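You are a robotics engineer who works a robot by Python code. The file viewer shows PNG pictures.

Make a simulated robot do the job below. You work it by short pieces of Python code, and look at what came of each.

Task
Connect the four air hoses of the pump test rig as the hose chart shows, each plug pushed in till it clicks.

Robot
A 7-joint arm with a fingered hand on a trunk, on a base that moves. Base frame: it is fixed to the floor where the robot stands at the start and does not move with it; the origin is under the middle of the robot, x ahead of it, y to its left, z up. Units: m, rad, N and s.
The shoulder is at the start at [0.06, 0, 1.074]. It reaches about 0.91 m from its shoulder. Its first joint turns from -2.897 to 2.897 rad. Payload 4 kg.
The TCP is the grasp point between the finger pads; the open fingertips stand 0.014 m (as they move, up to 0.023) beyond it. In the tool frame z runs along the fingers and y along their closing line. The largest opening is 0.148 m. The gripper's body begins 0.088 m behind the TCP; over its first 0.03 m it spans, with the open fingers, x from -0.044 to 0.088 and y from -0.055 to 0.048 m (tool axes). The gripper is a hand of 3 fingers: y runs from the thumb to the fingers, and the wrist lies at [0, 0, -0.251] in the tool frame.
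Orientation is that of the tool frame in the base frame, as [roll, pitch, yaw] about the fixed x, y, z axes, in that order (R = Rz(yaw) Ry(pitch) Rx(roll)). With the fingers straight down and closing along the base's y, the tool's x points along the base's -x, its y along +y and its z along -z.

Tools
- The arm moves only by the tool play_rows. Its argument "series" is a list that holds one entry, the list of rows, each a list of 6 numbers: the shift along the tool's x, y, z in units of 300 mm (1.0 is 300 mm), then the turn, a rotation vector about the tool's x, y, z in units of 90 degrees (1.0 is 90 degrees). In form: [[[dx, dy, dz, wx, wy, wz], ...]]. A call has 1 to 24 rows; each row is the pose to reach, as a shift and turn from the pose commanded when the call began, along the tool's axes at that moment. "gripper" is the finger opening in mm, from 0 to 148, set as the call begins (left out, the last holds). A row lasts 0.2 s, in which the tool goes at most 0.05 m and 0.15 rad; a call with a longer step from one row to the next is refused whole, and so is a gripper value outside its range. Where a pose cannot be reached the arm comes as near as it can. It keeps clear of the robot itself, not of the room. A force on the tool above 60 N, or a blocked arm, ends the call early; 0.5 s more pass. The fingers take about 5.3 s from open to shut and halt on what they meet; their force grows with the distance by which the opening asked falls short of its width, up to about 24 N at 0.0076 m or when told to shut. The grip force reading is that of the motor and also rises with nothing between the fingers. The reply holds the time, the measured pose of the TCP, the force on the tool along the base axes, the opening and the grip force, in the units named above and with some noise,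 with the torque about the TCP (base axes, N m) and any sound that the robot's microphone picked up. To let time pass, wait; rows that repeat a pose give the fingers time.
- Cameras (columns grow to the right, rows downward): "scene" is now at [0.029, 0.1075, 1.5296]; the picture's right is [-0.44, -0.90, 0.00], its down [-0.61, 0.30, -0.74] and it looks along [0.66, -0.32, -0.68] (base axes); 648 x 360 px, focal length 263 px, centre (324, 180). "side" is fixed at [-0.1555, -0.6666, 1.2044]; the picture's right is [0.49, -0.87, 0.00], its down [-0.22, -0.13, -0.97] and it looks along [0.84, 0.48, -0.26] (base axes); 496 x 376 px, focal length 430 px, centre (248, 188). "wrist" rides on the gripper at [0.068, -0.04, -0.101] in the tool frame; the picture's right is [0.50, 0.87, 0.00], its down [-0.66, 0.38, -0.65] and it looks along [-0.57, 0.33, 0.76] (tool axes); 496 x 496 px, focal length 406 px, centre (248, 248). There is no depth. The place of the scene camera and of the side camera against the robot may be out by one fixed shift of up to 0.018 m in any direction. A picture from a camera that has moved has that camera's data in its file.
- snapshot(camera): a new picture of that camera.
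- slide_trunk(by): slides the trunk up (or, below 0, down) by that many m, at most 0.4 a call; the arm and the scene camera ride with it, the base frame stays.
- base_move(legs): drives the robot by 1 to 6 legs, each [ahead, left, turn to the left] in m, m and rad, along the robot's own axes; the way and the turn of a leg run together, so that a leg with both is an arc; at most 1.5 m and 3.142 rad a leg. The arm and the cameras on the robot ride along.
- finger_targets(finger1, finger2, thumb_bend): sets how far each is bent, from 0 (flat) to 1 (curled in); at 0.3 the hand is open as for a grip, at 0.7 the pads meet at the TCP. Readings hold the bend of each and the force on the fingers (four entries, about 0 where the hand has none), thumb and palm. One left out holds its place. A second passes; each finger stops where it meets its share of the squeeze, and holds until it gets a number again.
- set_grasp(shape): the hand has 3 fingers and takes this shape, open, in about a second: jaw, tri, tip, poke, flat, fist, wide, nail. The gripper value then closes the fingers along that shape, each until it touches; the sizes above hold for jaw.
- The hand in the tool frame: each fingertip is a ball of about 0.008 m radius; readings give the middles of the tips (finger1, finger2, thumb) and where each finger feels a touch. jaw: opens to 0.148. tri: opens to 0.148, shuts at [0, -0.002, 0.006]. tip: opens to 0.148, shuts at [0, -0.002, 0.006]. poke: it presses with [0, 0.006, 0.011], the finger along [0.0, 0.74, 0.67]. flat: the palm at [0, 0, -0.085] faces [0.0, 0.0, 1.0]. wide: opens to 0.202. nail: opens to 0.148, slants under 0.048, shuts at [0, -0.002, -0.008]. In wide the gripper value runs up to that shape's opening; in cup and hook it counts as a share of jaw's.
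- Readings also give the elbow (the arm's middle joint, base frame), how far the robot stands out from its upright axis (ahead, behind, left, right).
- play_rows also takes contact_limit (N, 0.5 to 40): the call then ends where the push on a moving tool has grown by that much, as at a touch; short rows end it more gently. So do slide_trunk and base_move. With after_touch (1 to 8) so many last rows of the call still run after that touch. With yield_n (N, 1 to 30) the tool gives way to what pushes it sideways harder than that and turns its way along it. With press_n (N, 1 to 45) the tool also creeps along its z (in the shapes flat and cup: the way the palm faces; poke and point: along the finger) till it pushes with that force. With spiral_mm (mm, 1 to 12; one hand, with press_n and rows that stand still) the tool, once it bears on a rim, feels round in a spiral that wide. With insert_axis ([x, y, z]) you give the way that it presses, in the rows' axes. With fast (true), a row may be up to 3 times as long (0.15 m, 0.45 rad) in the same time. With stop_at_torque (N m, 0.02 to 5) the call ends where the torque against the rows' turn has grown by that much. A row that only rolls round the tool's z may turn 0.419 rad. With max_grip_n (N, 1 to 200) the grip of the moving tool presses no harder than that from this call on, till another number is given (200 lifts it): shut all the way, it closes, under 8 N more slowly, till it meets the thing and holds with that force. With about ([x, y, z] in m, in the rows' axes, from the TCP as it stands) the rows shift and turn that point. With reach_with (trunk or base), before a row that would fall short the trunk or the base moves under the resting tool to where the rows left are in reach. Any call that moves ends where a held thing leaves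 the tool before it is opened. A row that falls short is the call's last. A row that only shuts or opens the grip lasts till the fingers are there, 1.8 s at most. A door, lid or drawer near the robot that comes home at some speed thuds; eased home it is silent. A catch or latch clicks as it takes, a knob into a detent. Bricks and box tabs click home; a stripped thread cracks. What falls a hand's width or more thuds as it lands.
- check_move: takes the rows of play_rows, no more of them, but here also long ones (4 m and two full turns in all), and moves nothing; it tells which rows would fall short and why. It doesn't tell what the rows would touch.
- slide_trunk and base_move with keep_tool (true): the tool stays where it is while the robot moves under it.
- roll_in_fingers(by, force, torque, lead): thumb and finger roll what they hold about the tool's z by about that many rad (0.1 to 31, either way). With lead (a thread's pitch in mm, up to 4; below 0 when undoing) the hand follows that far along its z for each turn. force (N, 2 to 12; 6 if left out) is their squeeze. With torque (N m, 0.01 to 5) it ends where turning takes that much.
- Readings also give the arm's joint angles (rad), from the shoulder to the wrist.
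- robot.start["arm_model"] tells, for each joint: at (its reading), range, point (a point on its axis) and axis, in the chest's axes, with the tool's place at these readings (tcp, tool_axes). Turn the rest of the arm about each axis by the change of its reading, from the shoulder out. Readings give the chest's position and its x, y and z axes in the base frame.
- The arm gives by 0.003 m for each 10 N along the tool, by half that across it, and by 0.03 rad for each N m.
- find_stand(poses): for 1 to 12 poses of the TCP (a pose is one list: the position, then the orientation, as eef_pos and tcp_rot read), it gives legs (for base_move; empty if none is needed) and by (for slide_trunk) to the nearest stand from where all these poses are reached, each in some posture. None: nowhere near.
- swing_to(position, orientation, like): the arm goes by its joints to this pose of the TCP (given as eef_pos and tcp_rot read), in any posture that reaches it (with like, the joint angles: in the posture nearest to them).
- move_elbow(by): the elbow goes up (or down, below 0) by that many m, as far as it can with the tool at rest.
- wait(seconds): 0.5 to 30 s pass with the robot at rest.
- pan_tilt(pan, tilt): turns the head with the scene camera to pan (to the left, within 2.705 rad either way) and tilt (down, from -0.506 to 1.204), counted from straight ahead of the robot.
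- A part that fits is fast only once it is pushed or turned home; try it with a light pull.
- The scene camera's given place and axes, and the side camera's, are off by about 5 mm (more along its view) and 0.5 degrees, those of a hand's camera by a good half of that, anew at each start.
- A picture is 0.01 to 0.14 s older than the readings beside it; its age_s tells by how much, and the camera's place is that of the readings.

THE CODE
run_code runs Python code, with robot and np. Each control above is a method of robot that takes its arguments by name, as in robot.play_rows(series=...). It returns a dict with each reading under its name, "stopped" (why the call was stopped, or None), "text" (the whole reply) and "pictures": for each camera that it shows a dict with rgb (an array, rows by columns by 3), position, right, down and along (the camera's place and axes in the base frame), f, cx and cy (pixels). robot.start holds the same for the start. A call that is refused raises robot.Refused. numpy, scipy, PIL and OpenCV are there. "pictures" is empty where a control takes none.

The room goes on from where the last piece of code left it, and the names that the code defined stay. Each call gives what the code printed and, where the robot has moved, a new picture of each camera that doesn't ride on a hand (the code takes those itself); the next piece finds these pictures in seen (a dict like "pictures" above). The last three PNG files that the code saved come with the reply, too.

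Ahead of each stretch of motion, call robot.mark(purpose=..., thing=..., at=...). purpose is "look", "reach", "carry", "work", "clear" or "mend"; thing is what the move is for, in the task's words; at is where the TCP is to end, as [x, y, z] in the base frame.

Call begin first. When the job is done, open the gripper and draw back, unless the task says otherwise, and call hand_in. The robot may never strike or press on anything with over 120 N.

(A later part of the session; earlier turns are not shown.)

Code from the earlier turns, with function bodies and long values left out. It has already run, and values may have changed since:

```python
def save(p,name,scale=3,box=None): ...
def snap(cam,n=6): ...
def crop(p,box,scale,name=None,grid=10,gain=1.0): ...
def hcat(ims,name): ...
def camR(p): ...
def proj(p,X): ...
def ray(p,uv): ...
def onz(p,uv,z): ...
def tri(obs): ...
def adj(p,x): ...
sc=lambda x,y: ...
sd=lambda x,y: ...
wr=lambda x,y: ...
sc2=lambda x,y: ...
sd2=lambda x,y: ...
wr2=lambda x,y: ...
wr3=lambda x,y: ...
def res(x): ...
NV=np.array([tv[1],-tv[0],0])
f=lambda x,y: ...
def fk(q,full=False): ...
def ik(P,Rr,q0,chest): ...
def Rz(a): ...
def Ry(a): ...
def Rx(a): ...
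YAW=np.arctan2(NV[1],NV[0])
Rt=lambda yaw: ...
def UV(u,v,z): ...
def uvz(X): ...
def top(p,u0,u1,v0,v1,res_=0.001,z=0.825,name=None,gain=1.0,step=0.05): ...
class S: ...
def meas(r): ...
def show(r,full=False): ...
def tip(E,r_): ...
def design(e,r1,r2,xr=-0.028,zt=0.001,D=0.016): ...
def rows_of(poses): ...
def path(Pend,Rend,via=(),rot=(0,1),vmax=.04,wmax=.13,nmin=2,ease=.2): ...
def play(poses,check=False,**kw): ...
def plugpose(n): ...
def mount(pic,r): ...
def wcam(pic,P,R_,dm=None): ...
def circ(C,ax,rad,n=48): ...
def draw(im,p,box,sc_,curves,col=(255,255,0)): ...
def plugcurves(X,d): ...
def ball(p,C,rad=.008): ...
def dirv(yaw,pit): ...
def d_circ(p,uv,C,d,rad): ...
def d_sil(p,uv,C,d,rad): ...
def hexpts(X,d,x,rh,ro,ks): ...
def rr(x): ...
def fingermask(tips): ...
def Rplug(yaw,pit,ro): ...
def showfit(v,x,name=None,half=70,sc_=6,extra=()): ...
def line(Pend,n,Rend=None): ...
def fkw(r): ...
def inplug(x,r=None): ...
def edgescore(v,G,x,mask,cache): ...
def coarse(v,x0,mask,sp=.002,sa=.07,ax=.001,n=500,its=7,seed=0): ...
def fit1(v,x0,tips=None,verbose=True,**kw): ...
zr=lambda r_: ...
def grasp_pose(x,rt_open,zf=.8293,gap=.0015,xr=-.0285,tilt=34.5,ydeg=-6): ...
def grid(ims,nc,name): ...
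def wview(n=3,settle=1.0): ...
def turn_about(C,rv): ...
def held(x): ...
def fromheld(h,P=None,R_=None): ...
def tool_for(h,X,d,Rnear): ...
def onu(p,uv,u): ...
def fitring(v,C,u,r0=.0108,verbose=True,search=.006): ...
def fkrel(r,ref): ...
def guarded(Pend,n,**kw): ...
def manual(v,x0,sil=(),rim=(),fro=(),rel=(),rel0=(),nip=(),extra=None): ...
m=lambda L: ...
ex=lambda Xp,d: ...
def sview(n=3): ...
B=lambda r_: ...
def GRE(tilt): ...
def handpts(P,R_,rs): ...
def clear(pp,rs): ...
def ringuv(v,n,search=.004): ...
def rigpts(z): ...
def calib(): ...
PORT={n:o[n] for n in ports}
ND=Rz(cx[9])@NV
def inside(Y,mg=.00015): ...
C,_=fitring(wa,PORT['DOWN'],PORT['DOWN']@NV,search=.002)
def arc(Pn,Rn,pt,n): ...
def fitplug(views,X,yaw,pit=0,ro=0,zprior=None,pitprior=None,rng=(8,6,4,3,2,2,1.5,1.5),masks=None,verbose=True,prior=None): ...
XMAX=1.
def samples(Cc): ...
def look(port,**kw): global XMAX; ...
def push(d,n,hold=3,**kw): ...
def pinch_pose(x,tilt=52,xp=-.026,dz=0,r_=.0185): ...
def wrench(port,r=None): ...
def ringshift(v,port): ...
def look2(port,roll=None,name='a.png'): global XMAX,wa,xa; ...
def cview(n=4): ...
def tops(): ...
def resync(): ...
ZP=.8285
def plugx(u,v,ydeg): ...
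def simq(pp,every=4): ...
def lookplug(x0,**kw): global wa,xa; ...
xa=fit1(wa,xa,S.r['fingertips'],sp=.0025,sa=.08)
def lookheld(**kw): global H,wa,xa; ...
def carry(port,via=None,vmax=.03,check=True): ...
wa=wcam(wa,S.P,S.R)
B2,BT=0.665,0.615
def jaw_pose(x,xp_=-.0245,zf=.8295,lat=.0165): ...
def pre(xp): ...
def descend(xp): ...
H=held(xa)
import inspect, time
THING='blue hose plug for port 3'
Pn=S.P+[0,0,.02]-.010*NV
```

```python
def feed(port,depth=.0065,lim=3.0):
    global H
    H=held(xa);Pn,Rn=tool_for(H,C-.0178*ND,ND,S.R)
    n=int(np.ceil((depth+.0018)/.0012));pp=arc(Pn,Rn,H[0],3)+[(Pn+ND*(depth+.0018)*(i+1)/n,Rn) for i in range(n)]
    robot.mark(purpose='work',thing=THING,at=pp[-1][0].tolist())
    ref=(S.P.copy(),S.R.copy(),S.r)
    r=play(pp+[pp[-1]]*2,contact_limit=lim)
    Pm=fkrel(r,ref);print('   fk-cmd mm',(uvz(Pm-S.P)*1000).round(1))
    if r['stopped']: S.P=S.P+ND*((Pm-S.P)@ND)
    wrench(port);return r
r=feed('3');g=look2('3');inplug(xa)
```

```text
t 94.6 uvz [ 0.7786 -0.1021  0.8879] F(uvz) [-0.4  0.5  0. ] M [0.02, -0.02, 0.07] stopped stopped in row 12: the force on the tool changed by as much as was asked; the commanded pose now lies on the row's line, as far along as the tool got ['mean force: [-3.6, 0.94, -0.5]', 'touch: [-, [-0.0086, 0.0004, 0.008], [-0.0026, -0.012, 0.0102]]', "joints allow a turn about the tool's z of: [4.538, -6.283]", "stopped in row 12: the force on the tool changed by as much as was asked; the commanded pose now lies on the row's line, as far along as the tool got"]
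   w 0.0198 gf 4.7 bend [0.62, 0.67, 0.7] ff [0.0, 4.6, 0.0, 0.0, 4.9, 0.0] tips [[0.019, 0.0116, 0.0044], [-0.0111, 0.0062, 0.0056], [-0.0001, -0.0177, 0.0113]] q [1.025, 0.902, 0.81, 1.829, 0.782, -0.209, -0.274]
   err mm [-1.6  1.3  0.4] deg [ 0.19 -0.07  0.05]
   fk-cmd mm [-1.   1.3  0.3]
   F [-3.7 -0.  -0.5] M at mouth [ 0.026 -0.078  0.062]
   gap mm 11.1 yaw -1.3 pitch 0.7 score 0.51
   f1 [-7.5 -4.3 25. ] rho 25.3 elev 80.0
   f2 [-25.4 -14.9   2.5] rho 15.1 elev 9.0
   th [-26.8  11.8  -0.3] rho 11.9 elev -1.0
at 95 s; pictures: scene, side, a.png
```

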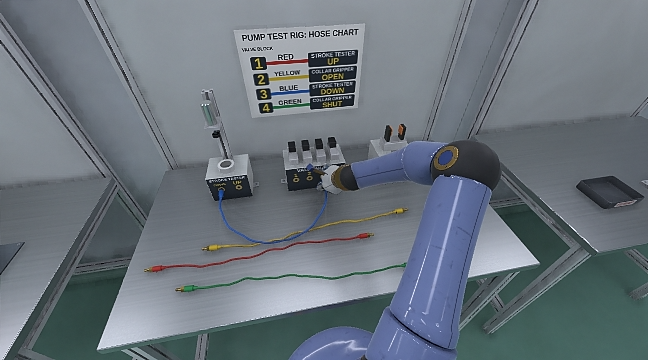

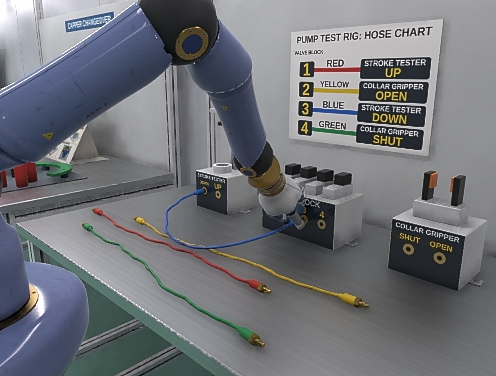

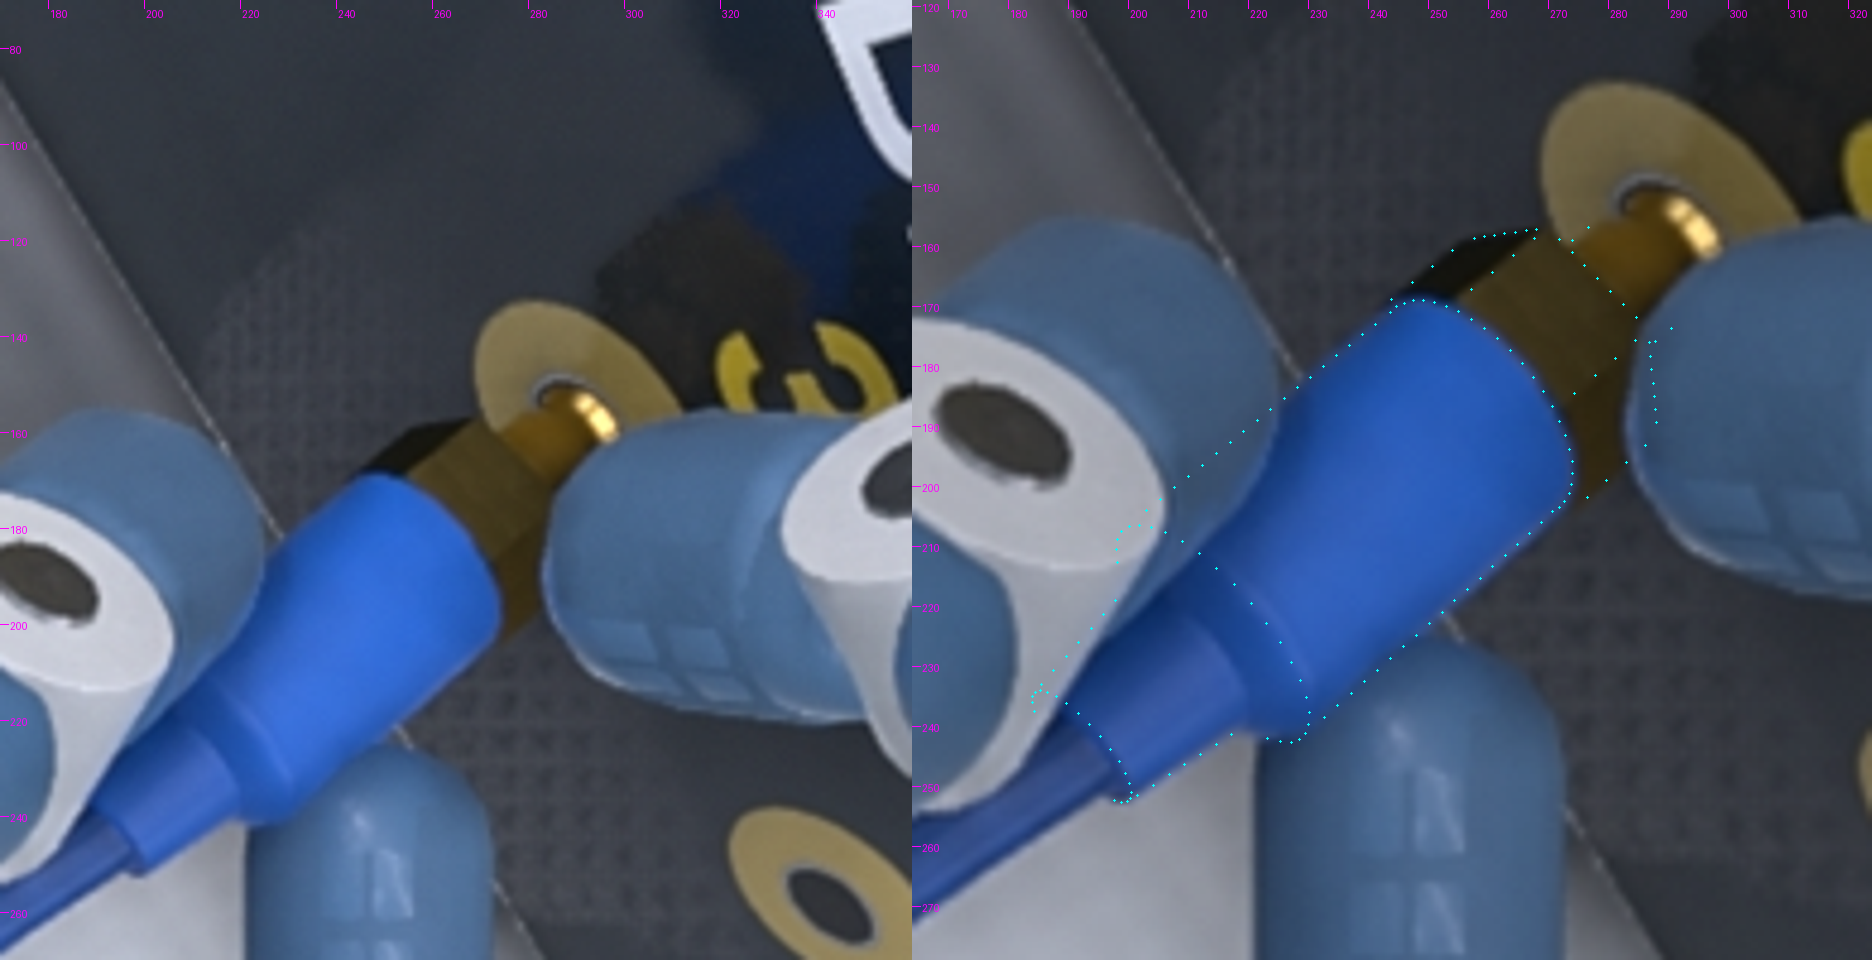

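```python
robot.mark(purpose='work',thing=THING,at=(S.P+.013*ND).tolist())
r=robot.finger_targets(finger1=0.65,finger2=0.68,thumb_bend=0.715);show(r);wrench('3')
g=look2('3');inplug(xa)
```

```text
t 95.9 uvz [ 0.7784 -0.1026  0.8881] F(uvz) [-1.4 -0.1  1. ] M [0.02, -0.03, 0.04] stopped None ['mean force: [-1.58, 1.34, -0.42]', 'touch: [-, [-0.0138, 0.0005, 0.0094], [-0.0041, -0.009, 0.0102]]']
   w 0.0105 gf 5.0 bend [0.65, 0.64, 0.7] ff [0.1, 4.4, 0.1, 0.1, 5.6, 0.0] tips [[0.015, 0.0072, 0.005], [-0.0166, 0.005, 0.0092], [-0.0005, -0.0119, 0.0078]] q [1.026, 0.902, 0.81, 1.829, 0.782, -0.208, -0.274]
   err mm [-0.8  0.8  0.6] deg [ 0.36 -0.31  0.02]
   F [-1.9  0.9 -0.4] M at mouth [ 0.018 -0.063  0.001]
   gap mm 3.2 yaw -5.7 pitch 2.2 score 0.36
   f1 [-18.5  -4.1  21.3] rho 21.7 elev 79.0
   f2 [-33.1 -18.7  -3. ] rho 19.0 elev -9.0
   th [-34.9   3.4   4.4] rho 5.6 elev 53.0
at 96 s; pictures: scene, side, a.png
```

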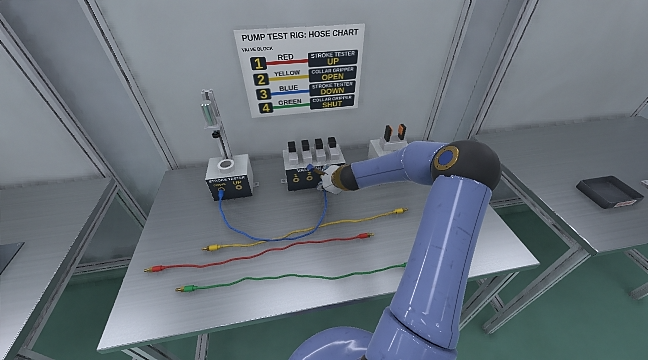

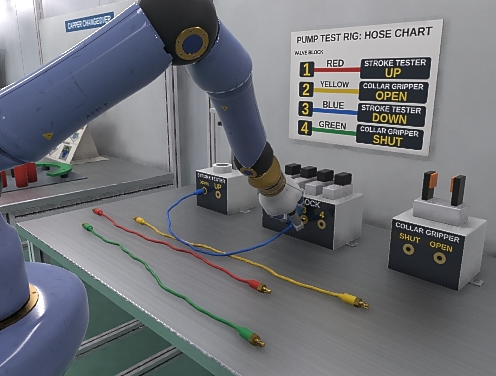

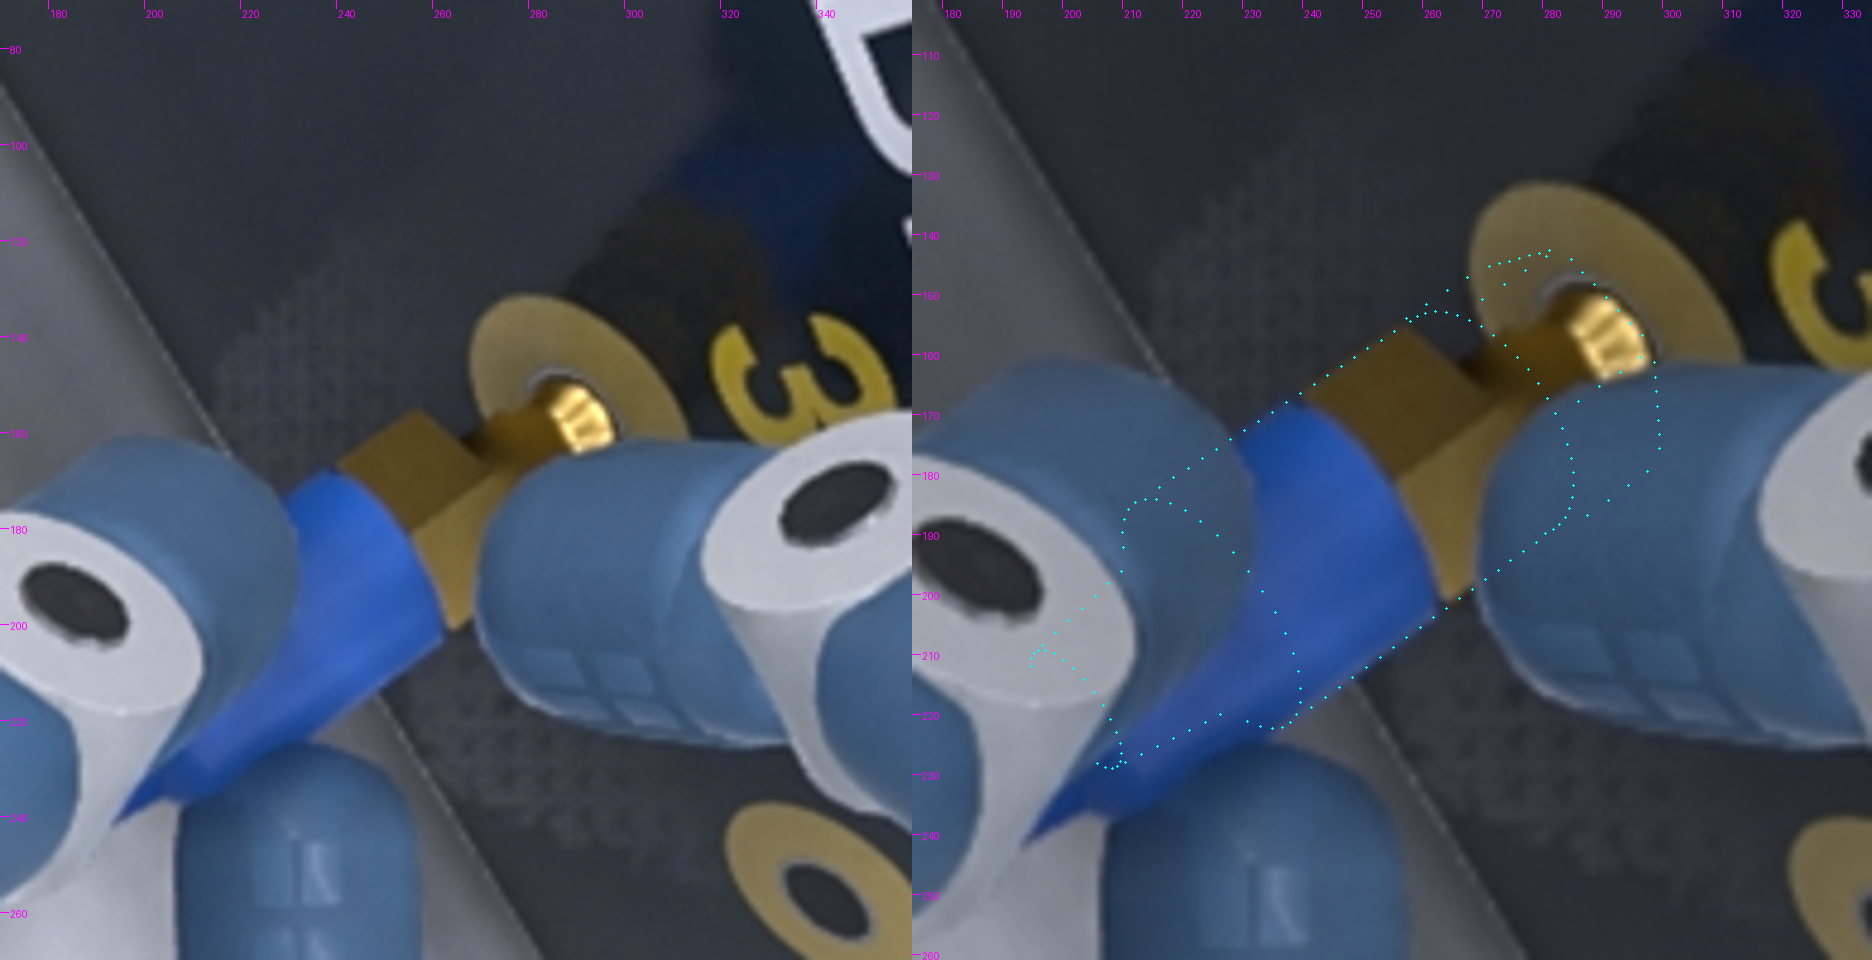

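```python
def look3(port,name='a.png',gaps=(0,.003,.006,.009,.012,.014),rolls=(0,.35,.7),sa=.06):
    global wa,xa,XMAX
    time.sleep(.7);pic=snap('wrist',3);P,R_=meas(S.r);v=wcam(pic,P,R_)
    try:
        C,_=fitring(v,PORT[port],PORT[port]@NV,search=.0028,verbose=False);d=ray(v,proj(v,C));e=PORT[port]-C;e-=d*(e@d)
        if np.linalg.norm(e)<.004: v['position']=v['position']+e
        print('   cam shift',(uvz(e)*1000).round(1))
    except Exception as ex_: print('no ring')
    wa=v;mask=fingermask(S.r['fingertips']);res_=[]
    for gap in gaps:
      for ro in rolls:
        XMAX=gap+.0005;x0=np.r_[PORT[port]-gap*ND,YAW,.03,ro]
        x=coarse(v,x0,mask,sp=.0008,sa=sa,ax=.0012,n=150,its=5)
        pr=lambda x:np.repeat(np.cross(PORT[port]+.001*ND-x[:3],dirv(*x[3:5]))/.001,12)
        x=fitplug([v],x[:3],*x[3:],masks=[mask],rng=(1.5,1.5,1.25,1.25),verbose=False,prior=pr);res_.append((fitplug.score,x))
    sc_,xa=max(res_,key=lambda t:t[0]);gap=(PORT[port]-xa[:3])@ND;XMAX=gap+.0005
    print('   gap mm',round(gap*1000,1),'yaw',np.degrees(xa[3]-YAW).round(1),'pitch',np.degrees(xa[4]).round(1),'roll',np.degrees(xa[5]).round(0),'score',round(sc_,2))
    hcat([crop(v,(60,20,440,400),2.5,grid=20,gain=1.3),showfit(v,xa,half=80)],name);XMAX=1.
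    return gap
t=time.time();g=look3('3',gaps=(.011,.013),sa=.1);inplug(xa);print(time.time()-t)
```

```text
cam shift [ 0.2  0.6 -0.1]
   gap mm 14.0 yaw -2.9 pitch 3.3 roll 12.0 score 0.32
   f1 [-7.4 -3.9 21.8] rho 22.1 elev 80.0
   f2 [-23.1 -17.9  -2.3] rho 18.0 elev -7.0
   th [-23.8   4.3   5.2] rho 6.7 elev 50.0
4.7998433113098145
at 96 s; pictures: a.png
```

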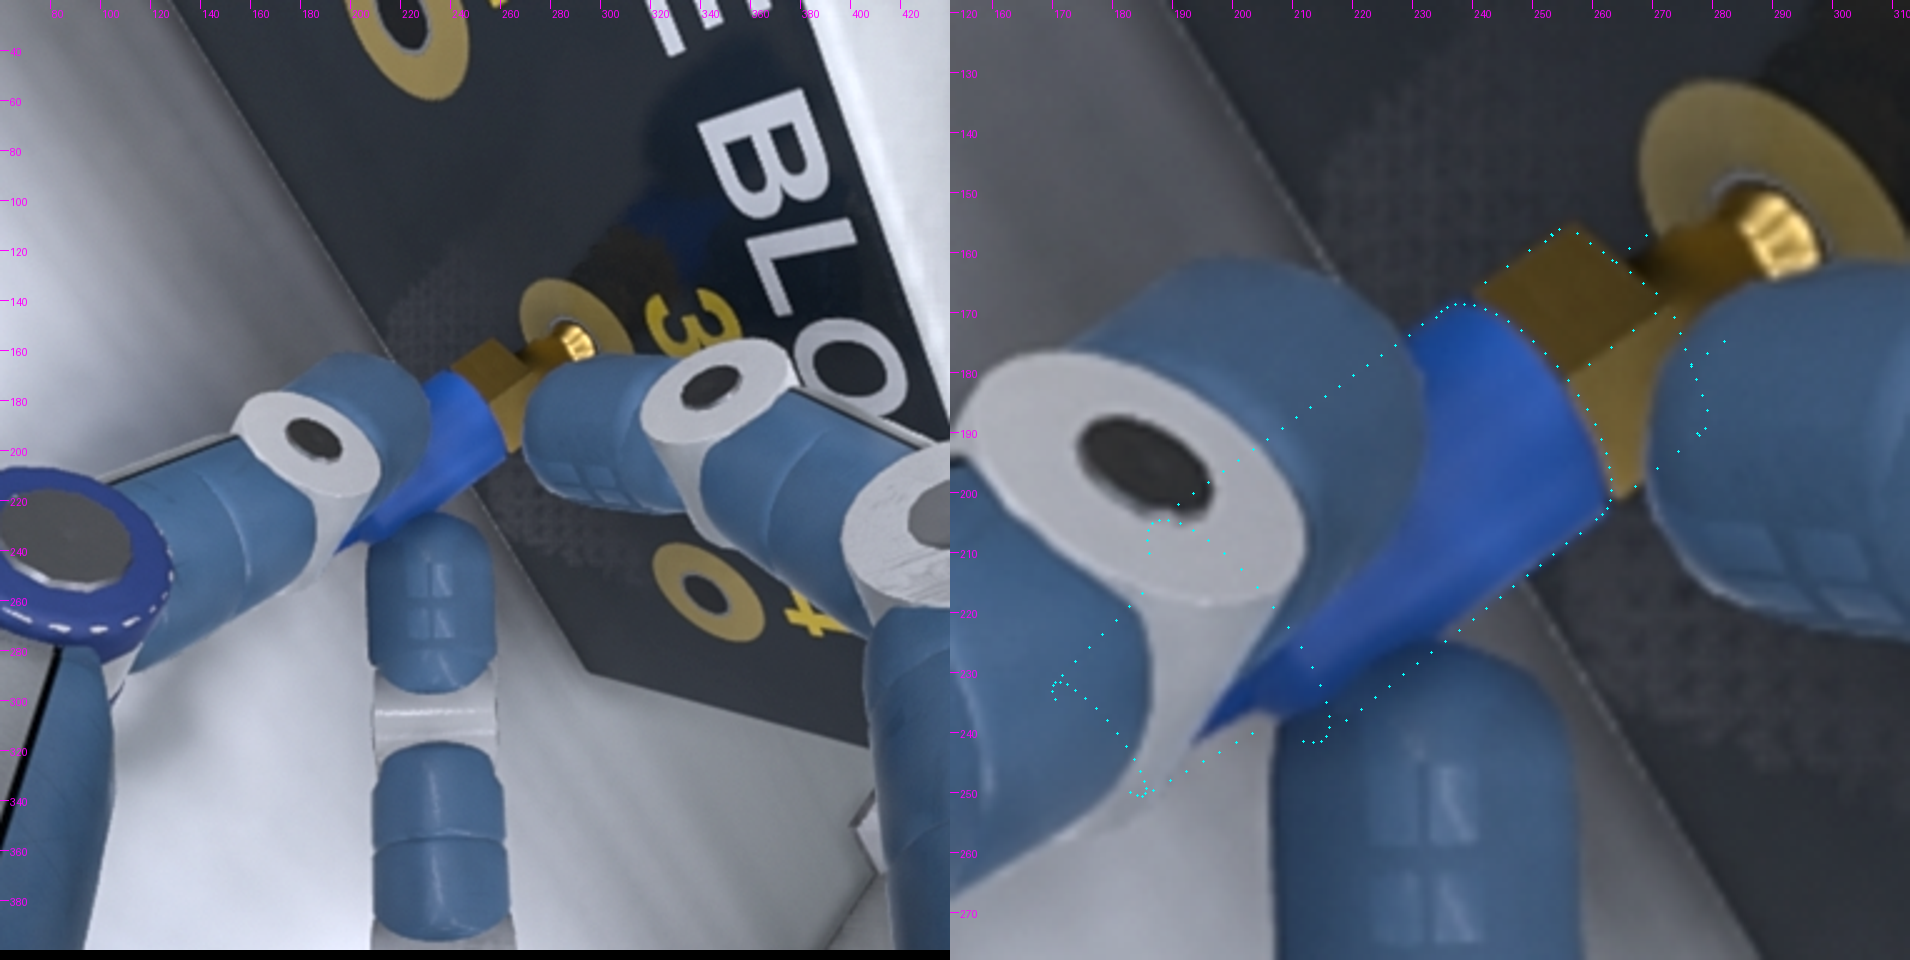

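```python
port='3';v=wa;mask=fingermask(S.r['fingertips']);res_=[]
for pit,yw in((8,-2),(12,1),(16,4),(20,7)):
  for ro in (0,.25):
    gap=.0135;XMAX=gap+.0005;d=dirv(YAW+np.radians(yw),np.radians(pit));x0=np.r_[PORT[port]-gap*d,YAW+np.radians(yw),np.radians(pit),ro]
    x=coarse(v,x0,mask,sp=.0006,sa=.03,ax=.0012,n=150,its=5)
    pr=lambda x:np.repeat(np.cross(PORT[port]+.0*ND-x[:3],dirv(*x[3:5]))/.001,12)
    x=fitplug([v],x[:3],*x[3:],masks=[mask],rng=(1.5,1.5,1.25,1.25),verbose=False,prior=pr);res_.append((fitplug.score,x))
    print(round(fitplug.score,2),((PORT[port]-x[:3])@ND*1000).round(1),np.degrees(x[3]-YAW).round(1),np.degrees(x[4:]).round(1))
sc_,xa=max(res_,key=lambda t:t[0]);inplug(xa)
showfit(v,xa,half=80,name='a.png');XMAX=1.
def sidepic(port,x,name='b.png'):
    q=sview();c=proj(q,PORT[port]-.02*ND);hw=int(.055*q['f']/((PORT[port]-q['position'])@q['along']));box=(int(c[0])-hw,int(c[1])-hw*2//3,int(c[0])+hw,int(c[1])+hw*2//3);k=350/hw
    hcat([crop(q,box,k,gain=1.6),draw(crop(q,box,k,gain=1.6),q,np.array(box),k,plugcurves(x[:3],dirv(*x[3:5])))],name)
sidepic('3',xa)
```

```text
0.46 13.0 -4.0 [7.8 9.7]
0.46 12.9 -3.9 [8.1 9.5]
0.45 11.5 -2.0 [12.9  8.4]
0.45 13.0 -4.0 [7.9 9.6]
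0.44 10.4 -0.4 [16.9 -2.8]
0.45 14.2 -5.4 [4.3 9.8]
0.27 8.9 4.1 [21.9  1.5]
0.45 11.1 -1.5 [14.1  8.1]
   f1 [-6.4 -3.3 23.3] rho 23.5 elev 82.0
   f2 [-23.8 -17.5   0.5] rho 17.5 elev 2.0
   th [-24.2   4.6   8.1] rho 9.3 elev 60.0
at 96 s; pictures: a.png, b.png
```

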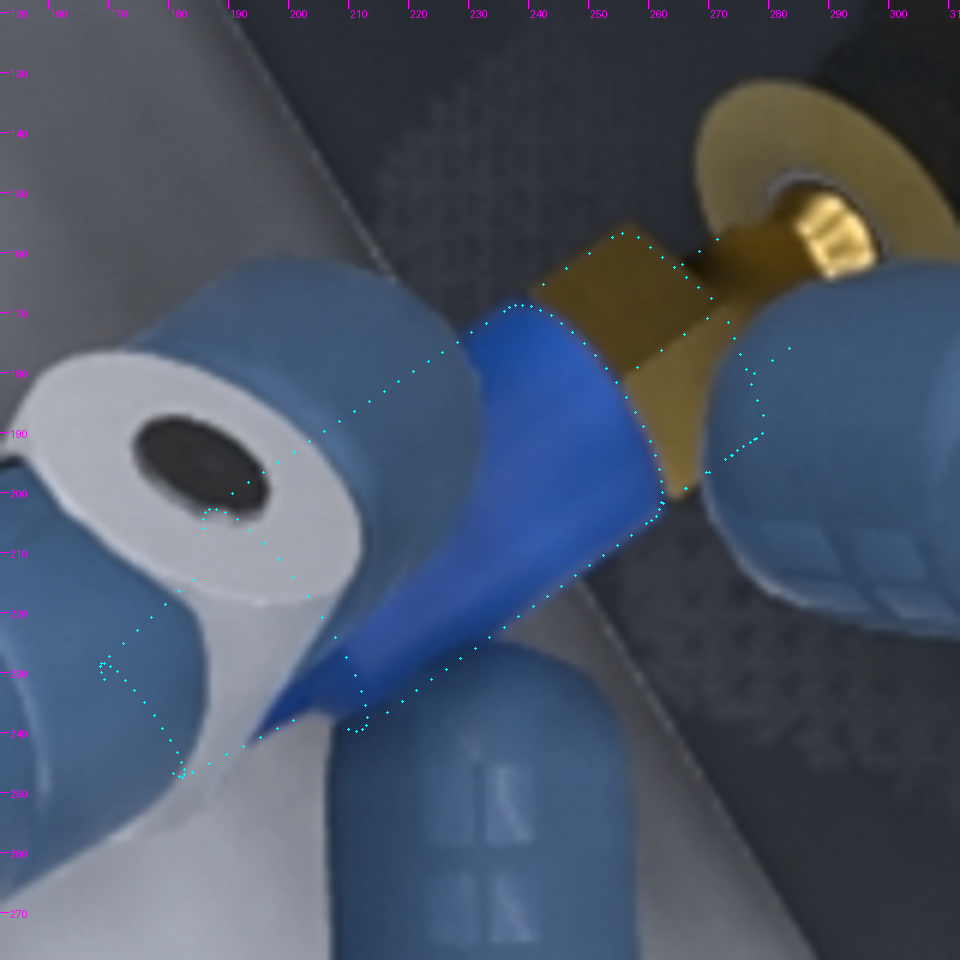

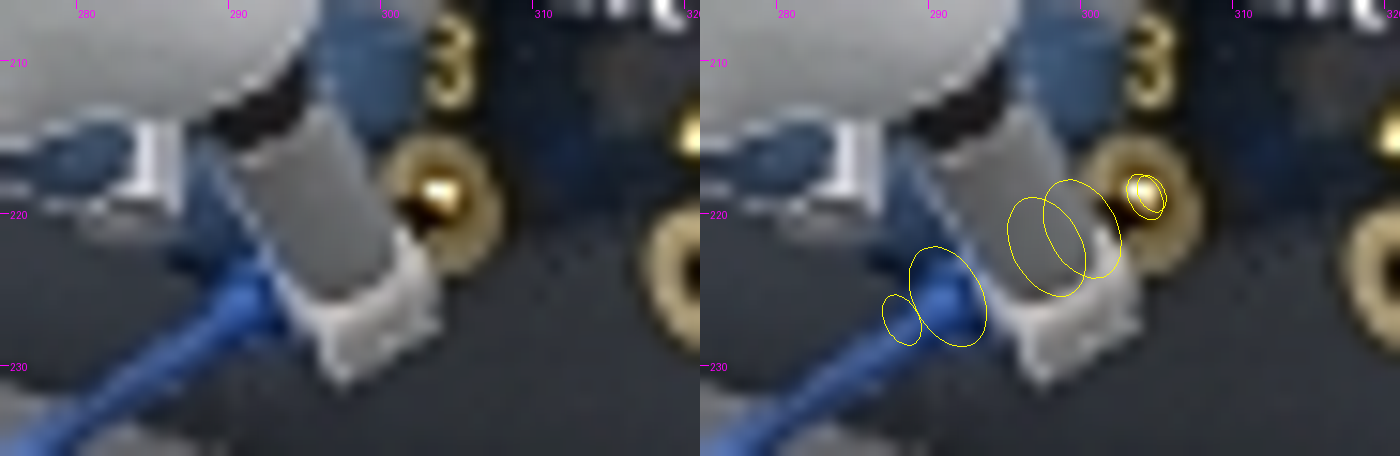

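```python
xe=(res_[1][1]*.35+res_[2][1]*.65);print(np.degrees(xe[3]-YAW),np.degrees(xe[4]))
H=held(xe);Pn,Rn=tool_for(H,PORT['3']-.0112*ND,ND,S.R)
print(uvz(Pn-S.P),uvz(Pn-PORT['3']),np.degrees(np.arcsin(-Rn[2,2])))
pp=arc(Pn,Rn,H[0],5)+[(Pn+ND*.001*i,Rn) for i in(1,2,2,2)]
clear(pp,[.015,.015,.015])
robot.mark(purpose='mend',thing=THING,at=pp[-1][0].tolist())
r=play(pp);wrench('3');g=look3('3',gaps=(.009,.012));inplug(xa);sidepic('3',xa)
```

```text
-2.6468655068195366 11.201678411938346
[ 0.0043 -0.0018  0.007 ] [-0.0334 -0.0056  0.0188] 53.9899385824364
rows 9 lowest body 0.914 ('palm', 0) lowest 0.87 ('f2', 0) max u 0.814 ('f1D', 8)
t 97.1 uvz [ 0.7817 -0.1034  0.8925] F(uvz) [-0.4 -0.4 -0.5] M [-0.02, 0.0, 0.01] stopped stopped in row 4: the held thing left the tool; the commanded pose is now the measured one ["joints allow a turn about the tool's z of: [3.491, -4.712]", 'stopped in row 4: the held thing left the tool; the commanded pose is now the measured one']
   w 0.0027 gf 0.1 bend [0.65, 0.72, 0.75] ff [0.0, 0.0, 0.1, 0.0, 0.1, 0.0] tips [[0.015, 0.0072, 0.005], [-0.0092, -0.0107, 0.0023], [0.0003, 0.0004, 0.0008]] q [0.627, 0.737, 0.262, 1.698, 0.963, 0.19, -0.176]
   err mm [-3.8  1.8 -2. ] deg [ 0.59 -3.93 -0.69]
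   F [-0.4 -0.4 -0.5] M at mouth [-0.01  -0.03   0.023]
   cam shift [ 0.7  1.2 -0. ]
   gap mm 8.6 yaw -5.6 pitch 0.1 roll 17.0 score 0.15
   f1 [-6.5 -0.1 24.4] rho 24.4 elev 90.0
   f2 [-33.1  -1.2  10. ] rho 10.1 elev 83.0
   th [-21.5  -4.5  18.4] rho 19.0 elev 76.0
at 97 s; pictures: scene, side, a.png, b.png
```

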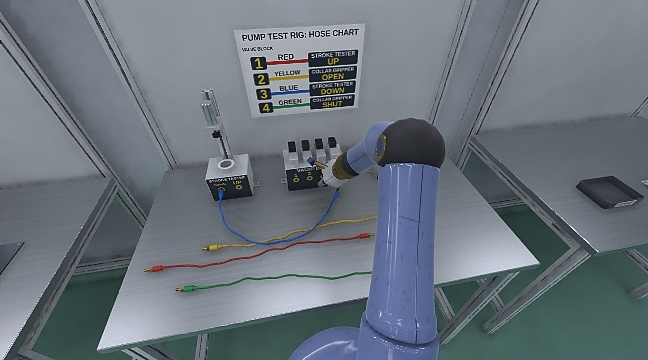

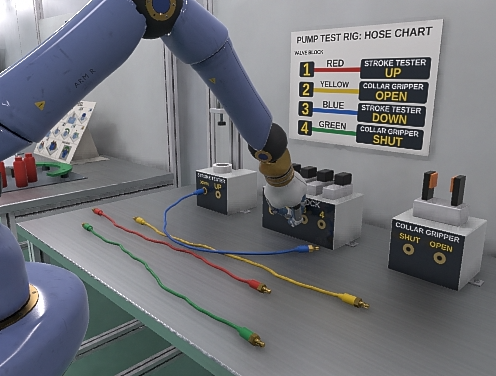

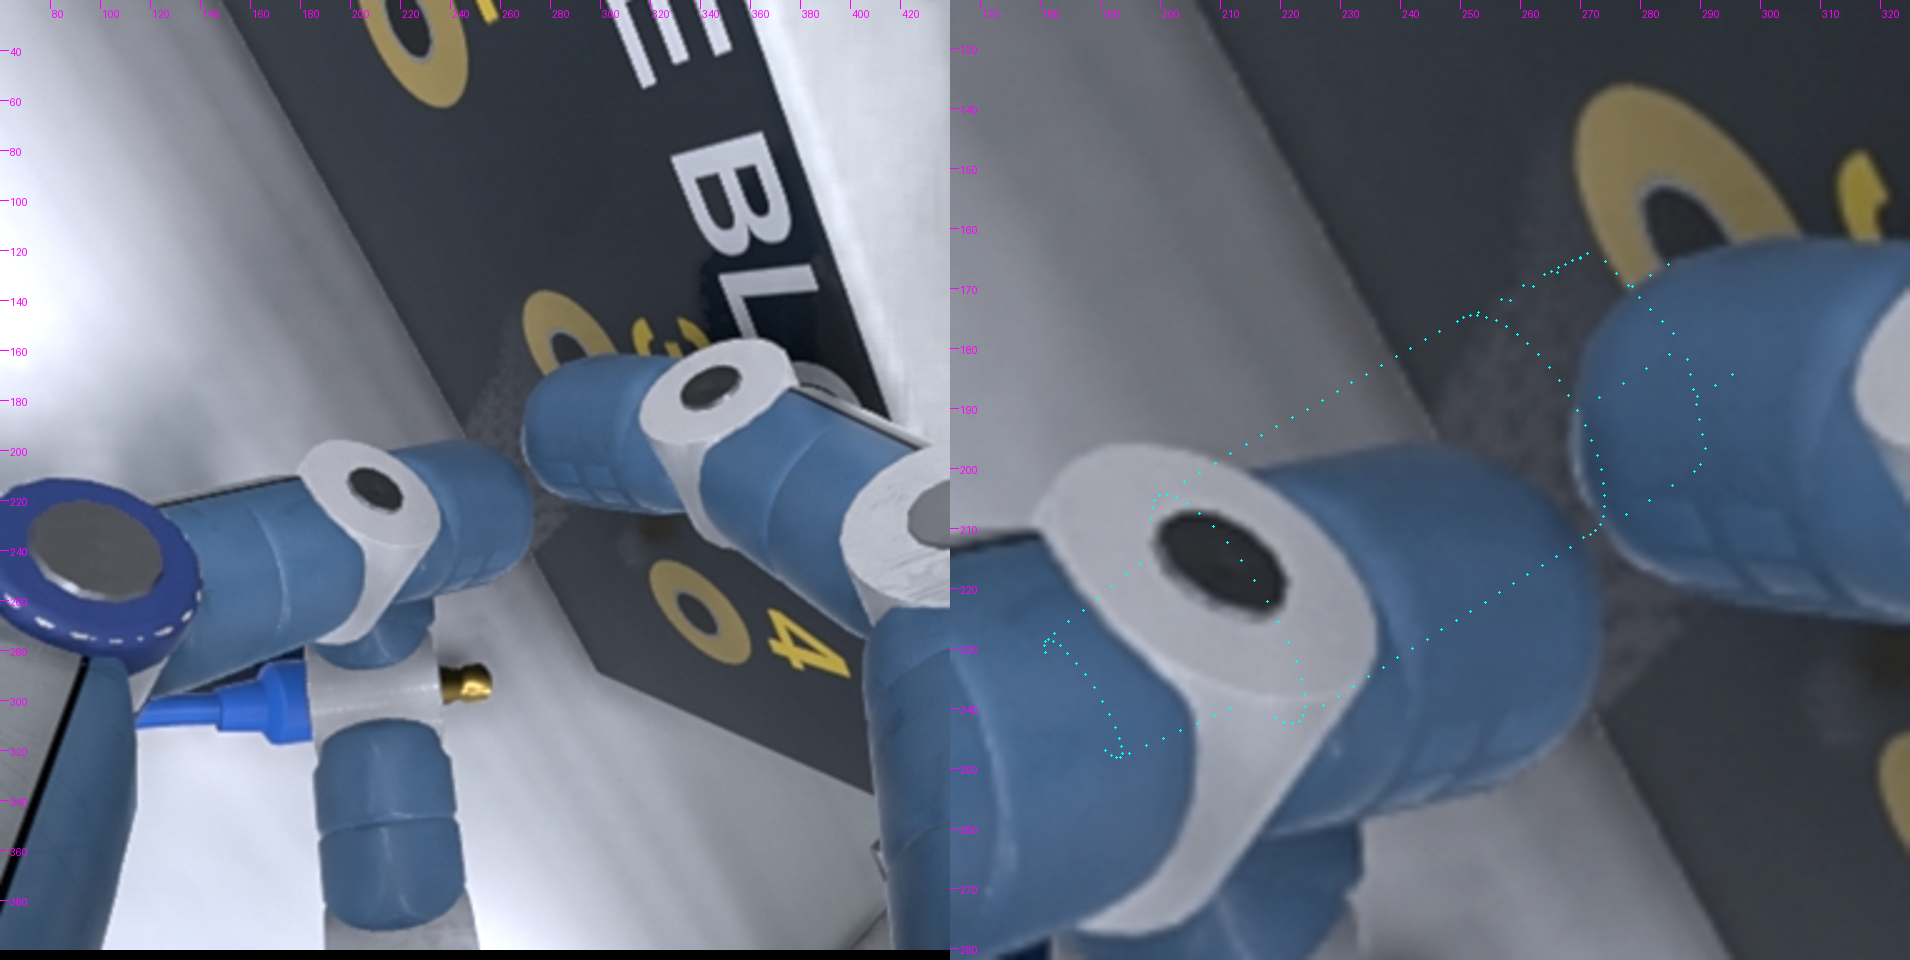

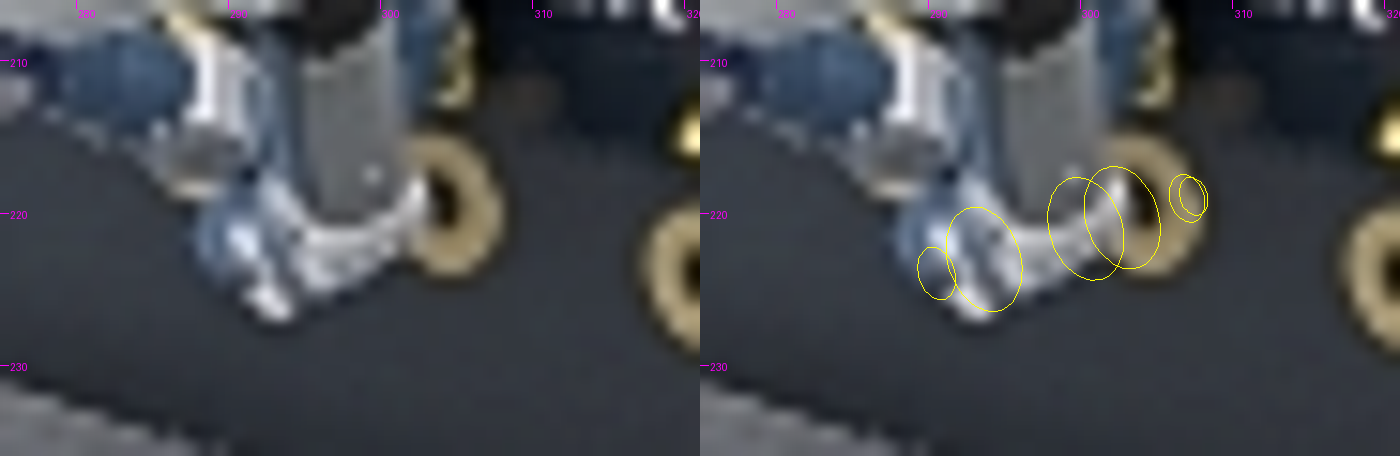

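```python
resync();print(uvz(S.P))
robot.mark(purpose='mend',thing=THING,at=S.P.tolist())
r=robot.finger_targets(finger1=0.62,finger2=B2,thumb_bend=BT);show(r)
wa=wview();crop(wa,(0,0,496,496),2,name='a.png',grid=20,gain=1.1);tops()
```

```text
[ 0.7818 -0.1036  0.8921]
t 98.0 uvz [ 0.783  -0.1033  0.8921] F(uvz) [0.1 0.  0.2] M [-0.02, 0.02, 0.0] stopped None ['mean force: [0.15, 0.03, -0.03]']
   w 0.0259 gf 0.1 bend [0.62, 0.66, 0.61] ff [0.0, 0.1, 0.0, 0.0, 0.1, 0.1] tips [[0.0199, 0.011, 0.0065], [-0.014, 0.0081, 0.0063], [0.0001, -0.0254, 0.0054]] q [0.627, 0.737, 0.262, 1.698, 0.96, 0.19, -0.175]
   err mm [ 1.2  0.3 -0. ] deg [0. 0. 0.]
at 98 s; pictures: scene, side, a.png, b.png
```

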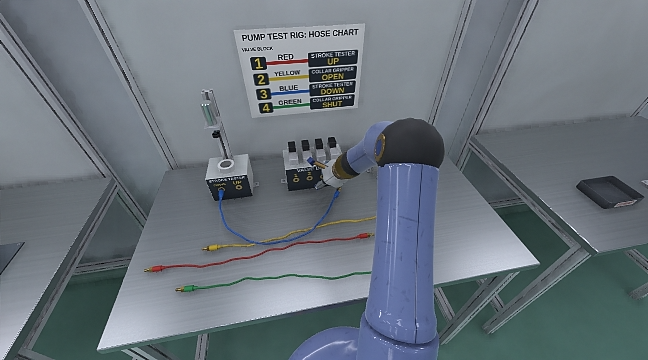

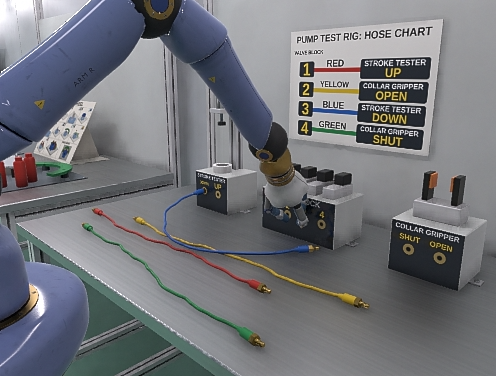

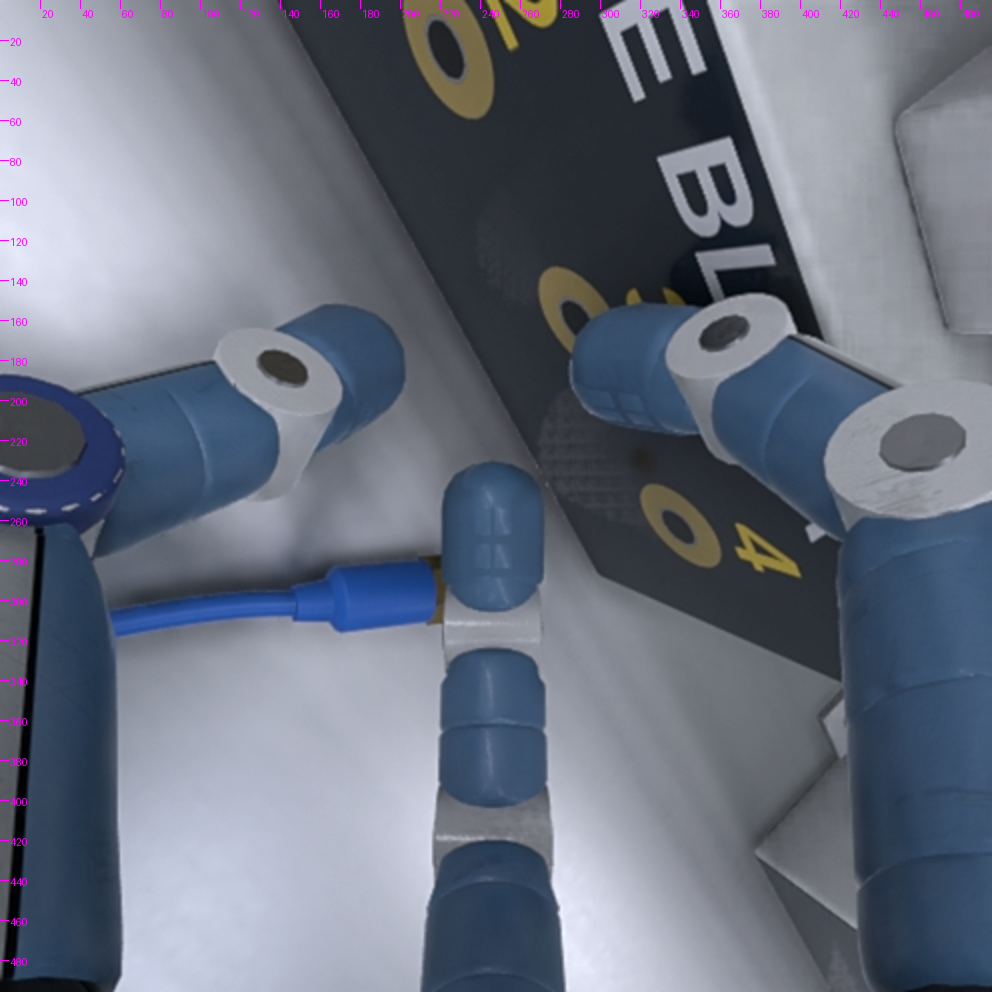

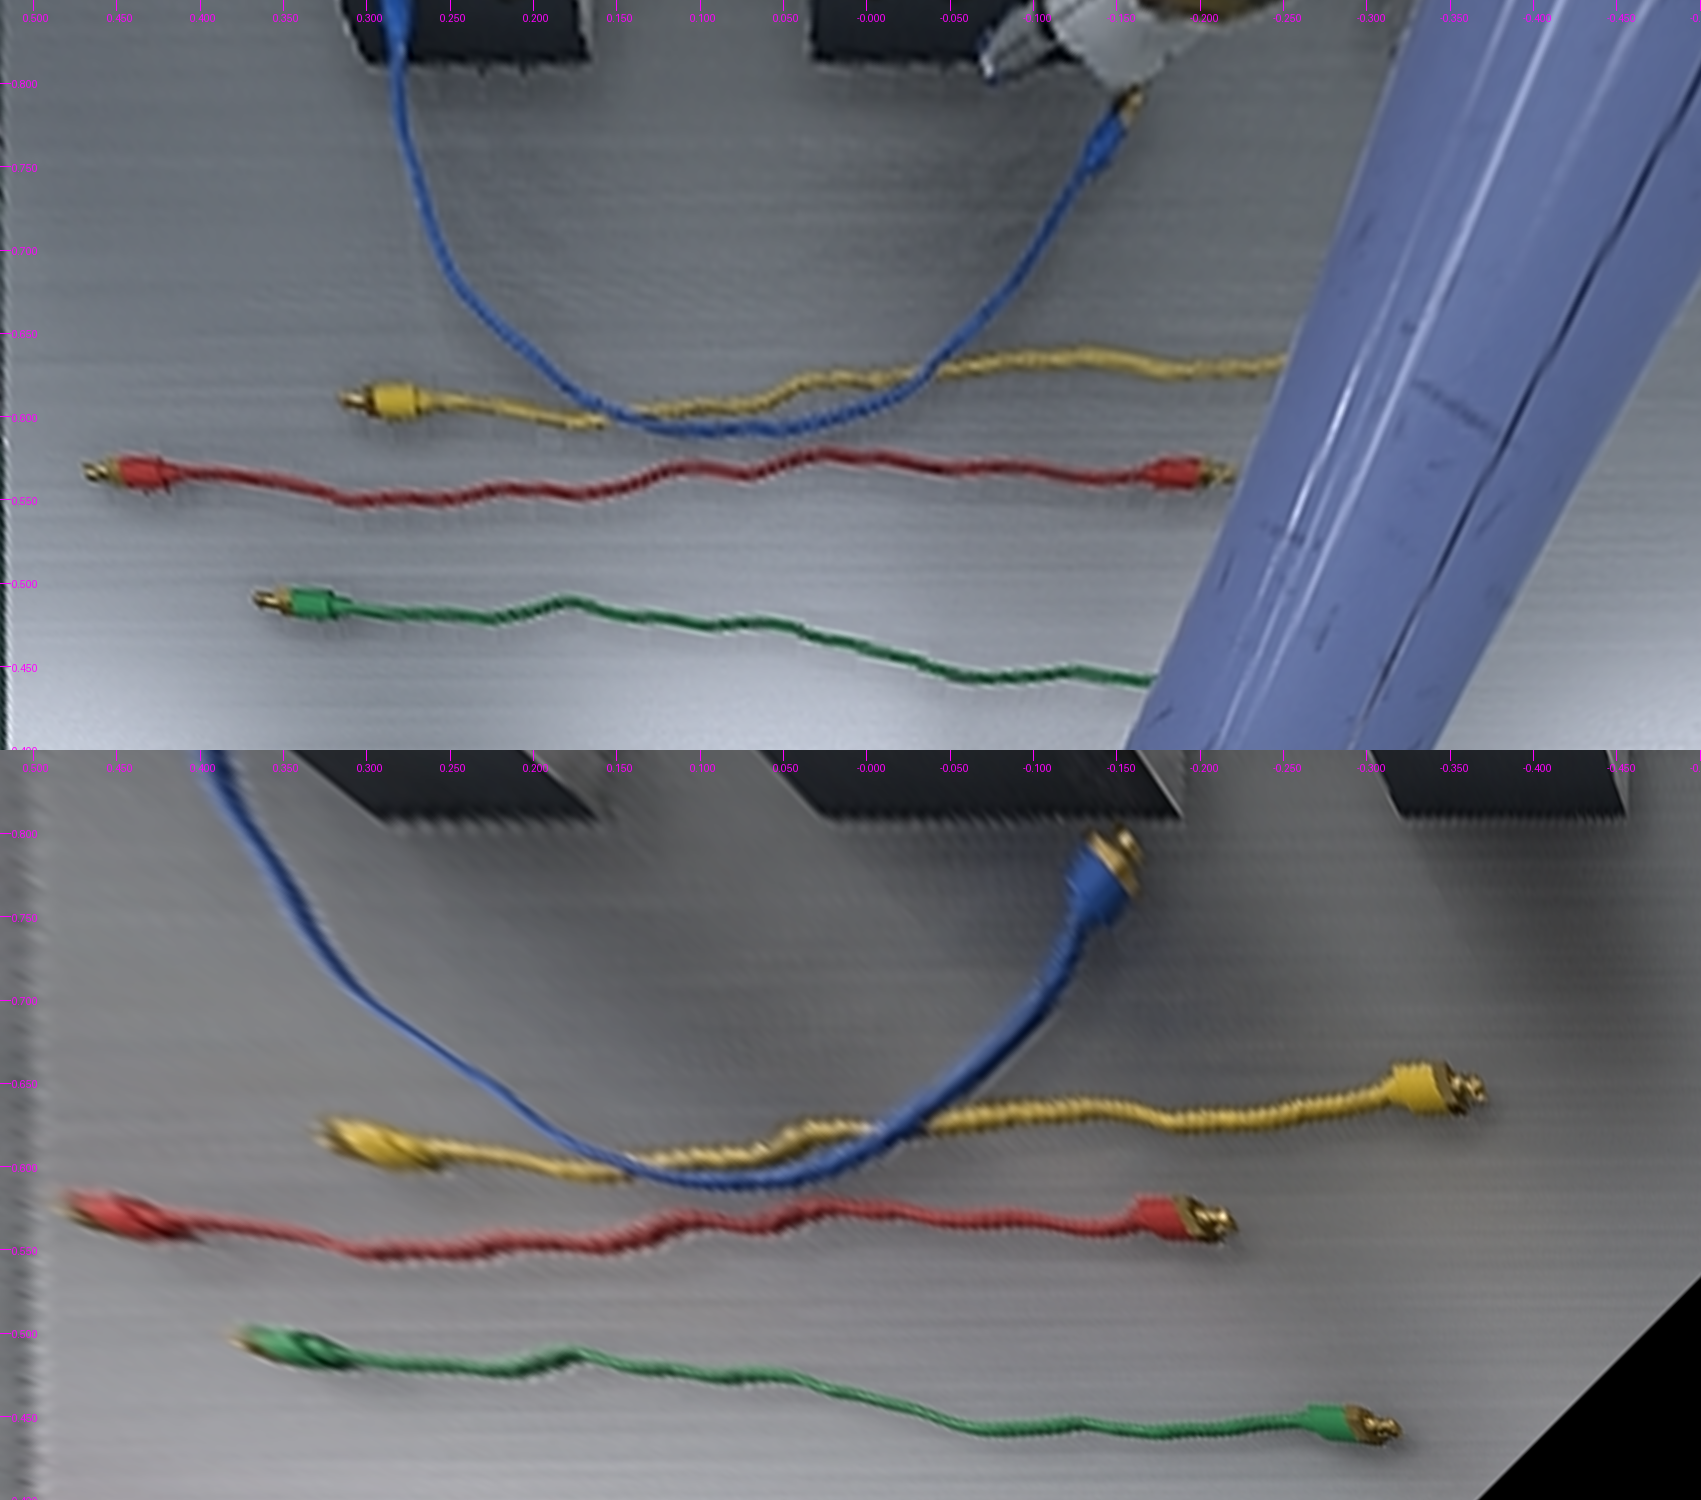

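```python
a_=uvz(onz(wa,np.array([192.,297.]),ZP));b_=uvz(onz(wa,np.array([148.,301.5]),ZP));print(a_,b_)
yd=np.degrees(np.arctan2(a_[1]-b_[1],a_[0]-b_[0]));print(yd)
xp=plugx(a_[0],a_[1],yd);Pp,Rg,Pg=pre(xp)
pp=path(Pp,Rg,via=[(S.P+Pp)/2-.015*NV+[0,0,.012]],vmax=.02,wmax=.1);clear(pp,[.022,.015,.025])
print(robot.check_move(series=[rows_of(pp)])['text'].split('\n')[0])
robot.mark(purpose='mend',thing=THING,at=Pg.tolist())
r=play(pp);lookplug(xp)
```

```text
[ 0.7636 -0.1418  0.8285] [ 0.7463 -0.1296  0.8285]
-35.3546493410649
rows 11 lowest body 0.867 ('palm', 10) lowest 0.833 ('th', 10) max u 0.811 ('f1D', 0)
every row is in reach
t 100.7 uvz [ 0.7398 -0.1292  0.8529] F(uvz) [-0.5  0.1  0.6] M [0.02, -0.03, 0.01] stopped None ["joints allow a turn about the tool's z of: [3.665, -6.283]"]
   w 0.0262 gf 0.1 bend [0.62, 0.66, 0.61] ff [0.0, 0.0, 0.1, 0.0, 0.0, 0.0] tips [[0.0199, 0.011, 0.0065], [-0.014, 0.0081, 0.0063], [0.0001, -0.0254, 0.0054]] q [0.763, 0.96, 0.749, 1.948, 0.913, -1.019, 0.335]
   err mm [1.4 0.4 0.5] deg [0.23 0.38 0.08]
free fit [ 0.7777 -0.1524  0.8294] -0.1
plug [ 0.778  -0.1529  0.8288] yaw -35.25 pitch 0.26 roll -22.8 score 0.69
   f1 [-26.5  -4.9  37.6] rho 37.9 elev 83.0
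   f2 [-45.8 -16.7  12.2] rho 20.7 elev 36.0
   th [-49.2  19.5  12.9] rho 23.4 elev 34.0
at 101 s; pictures: scene, side, a.png
```

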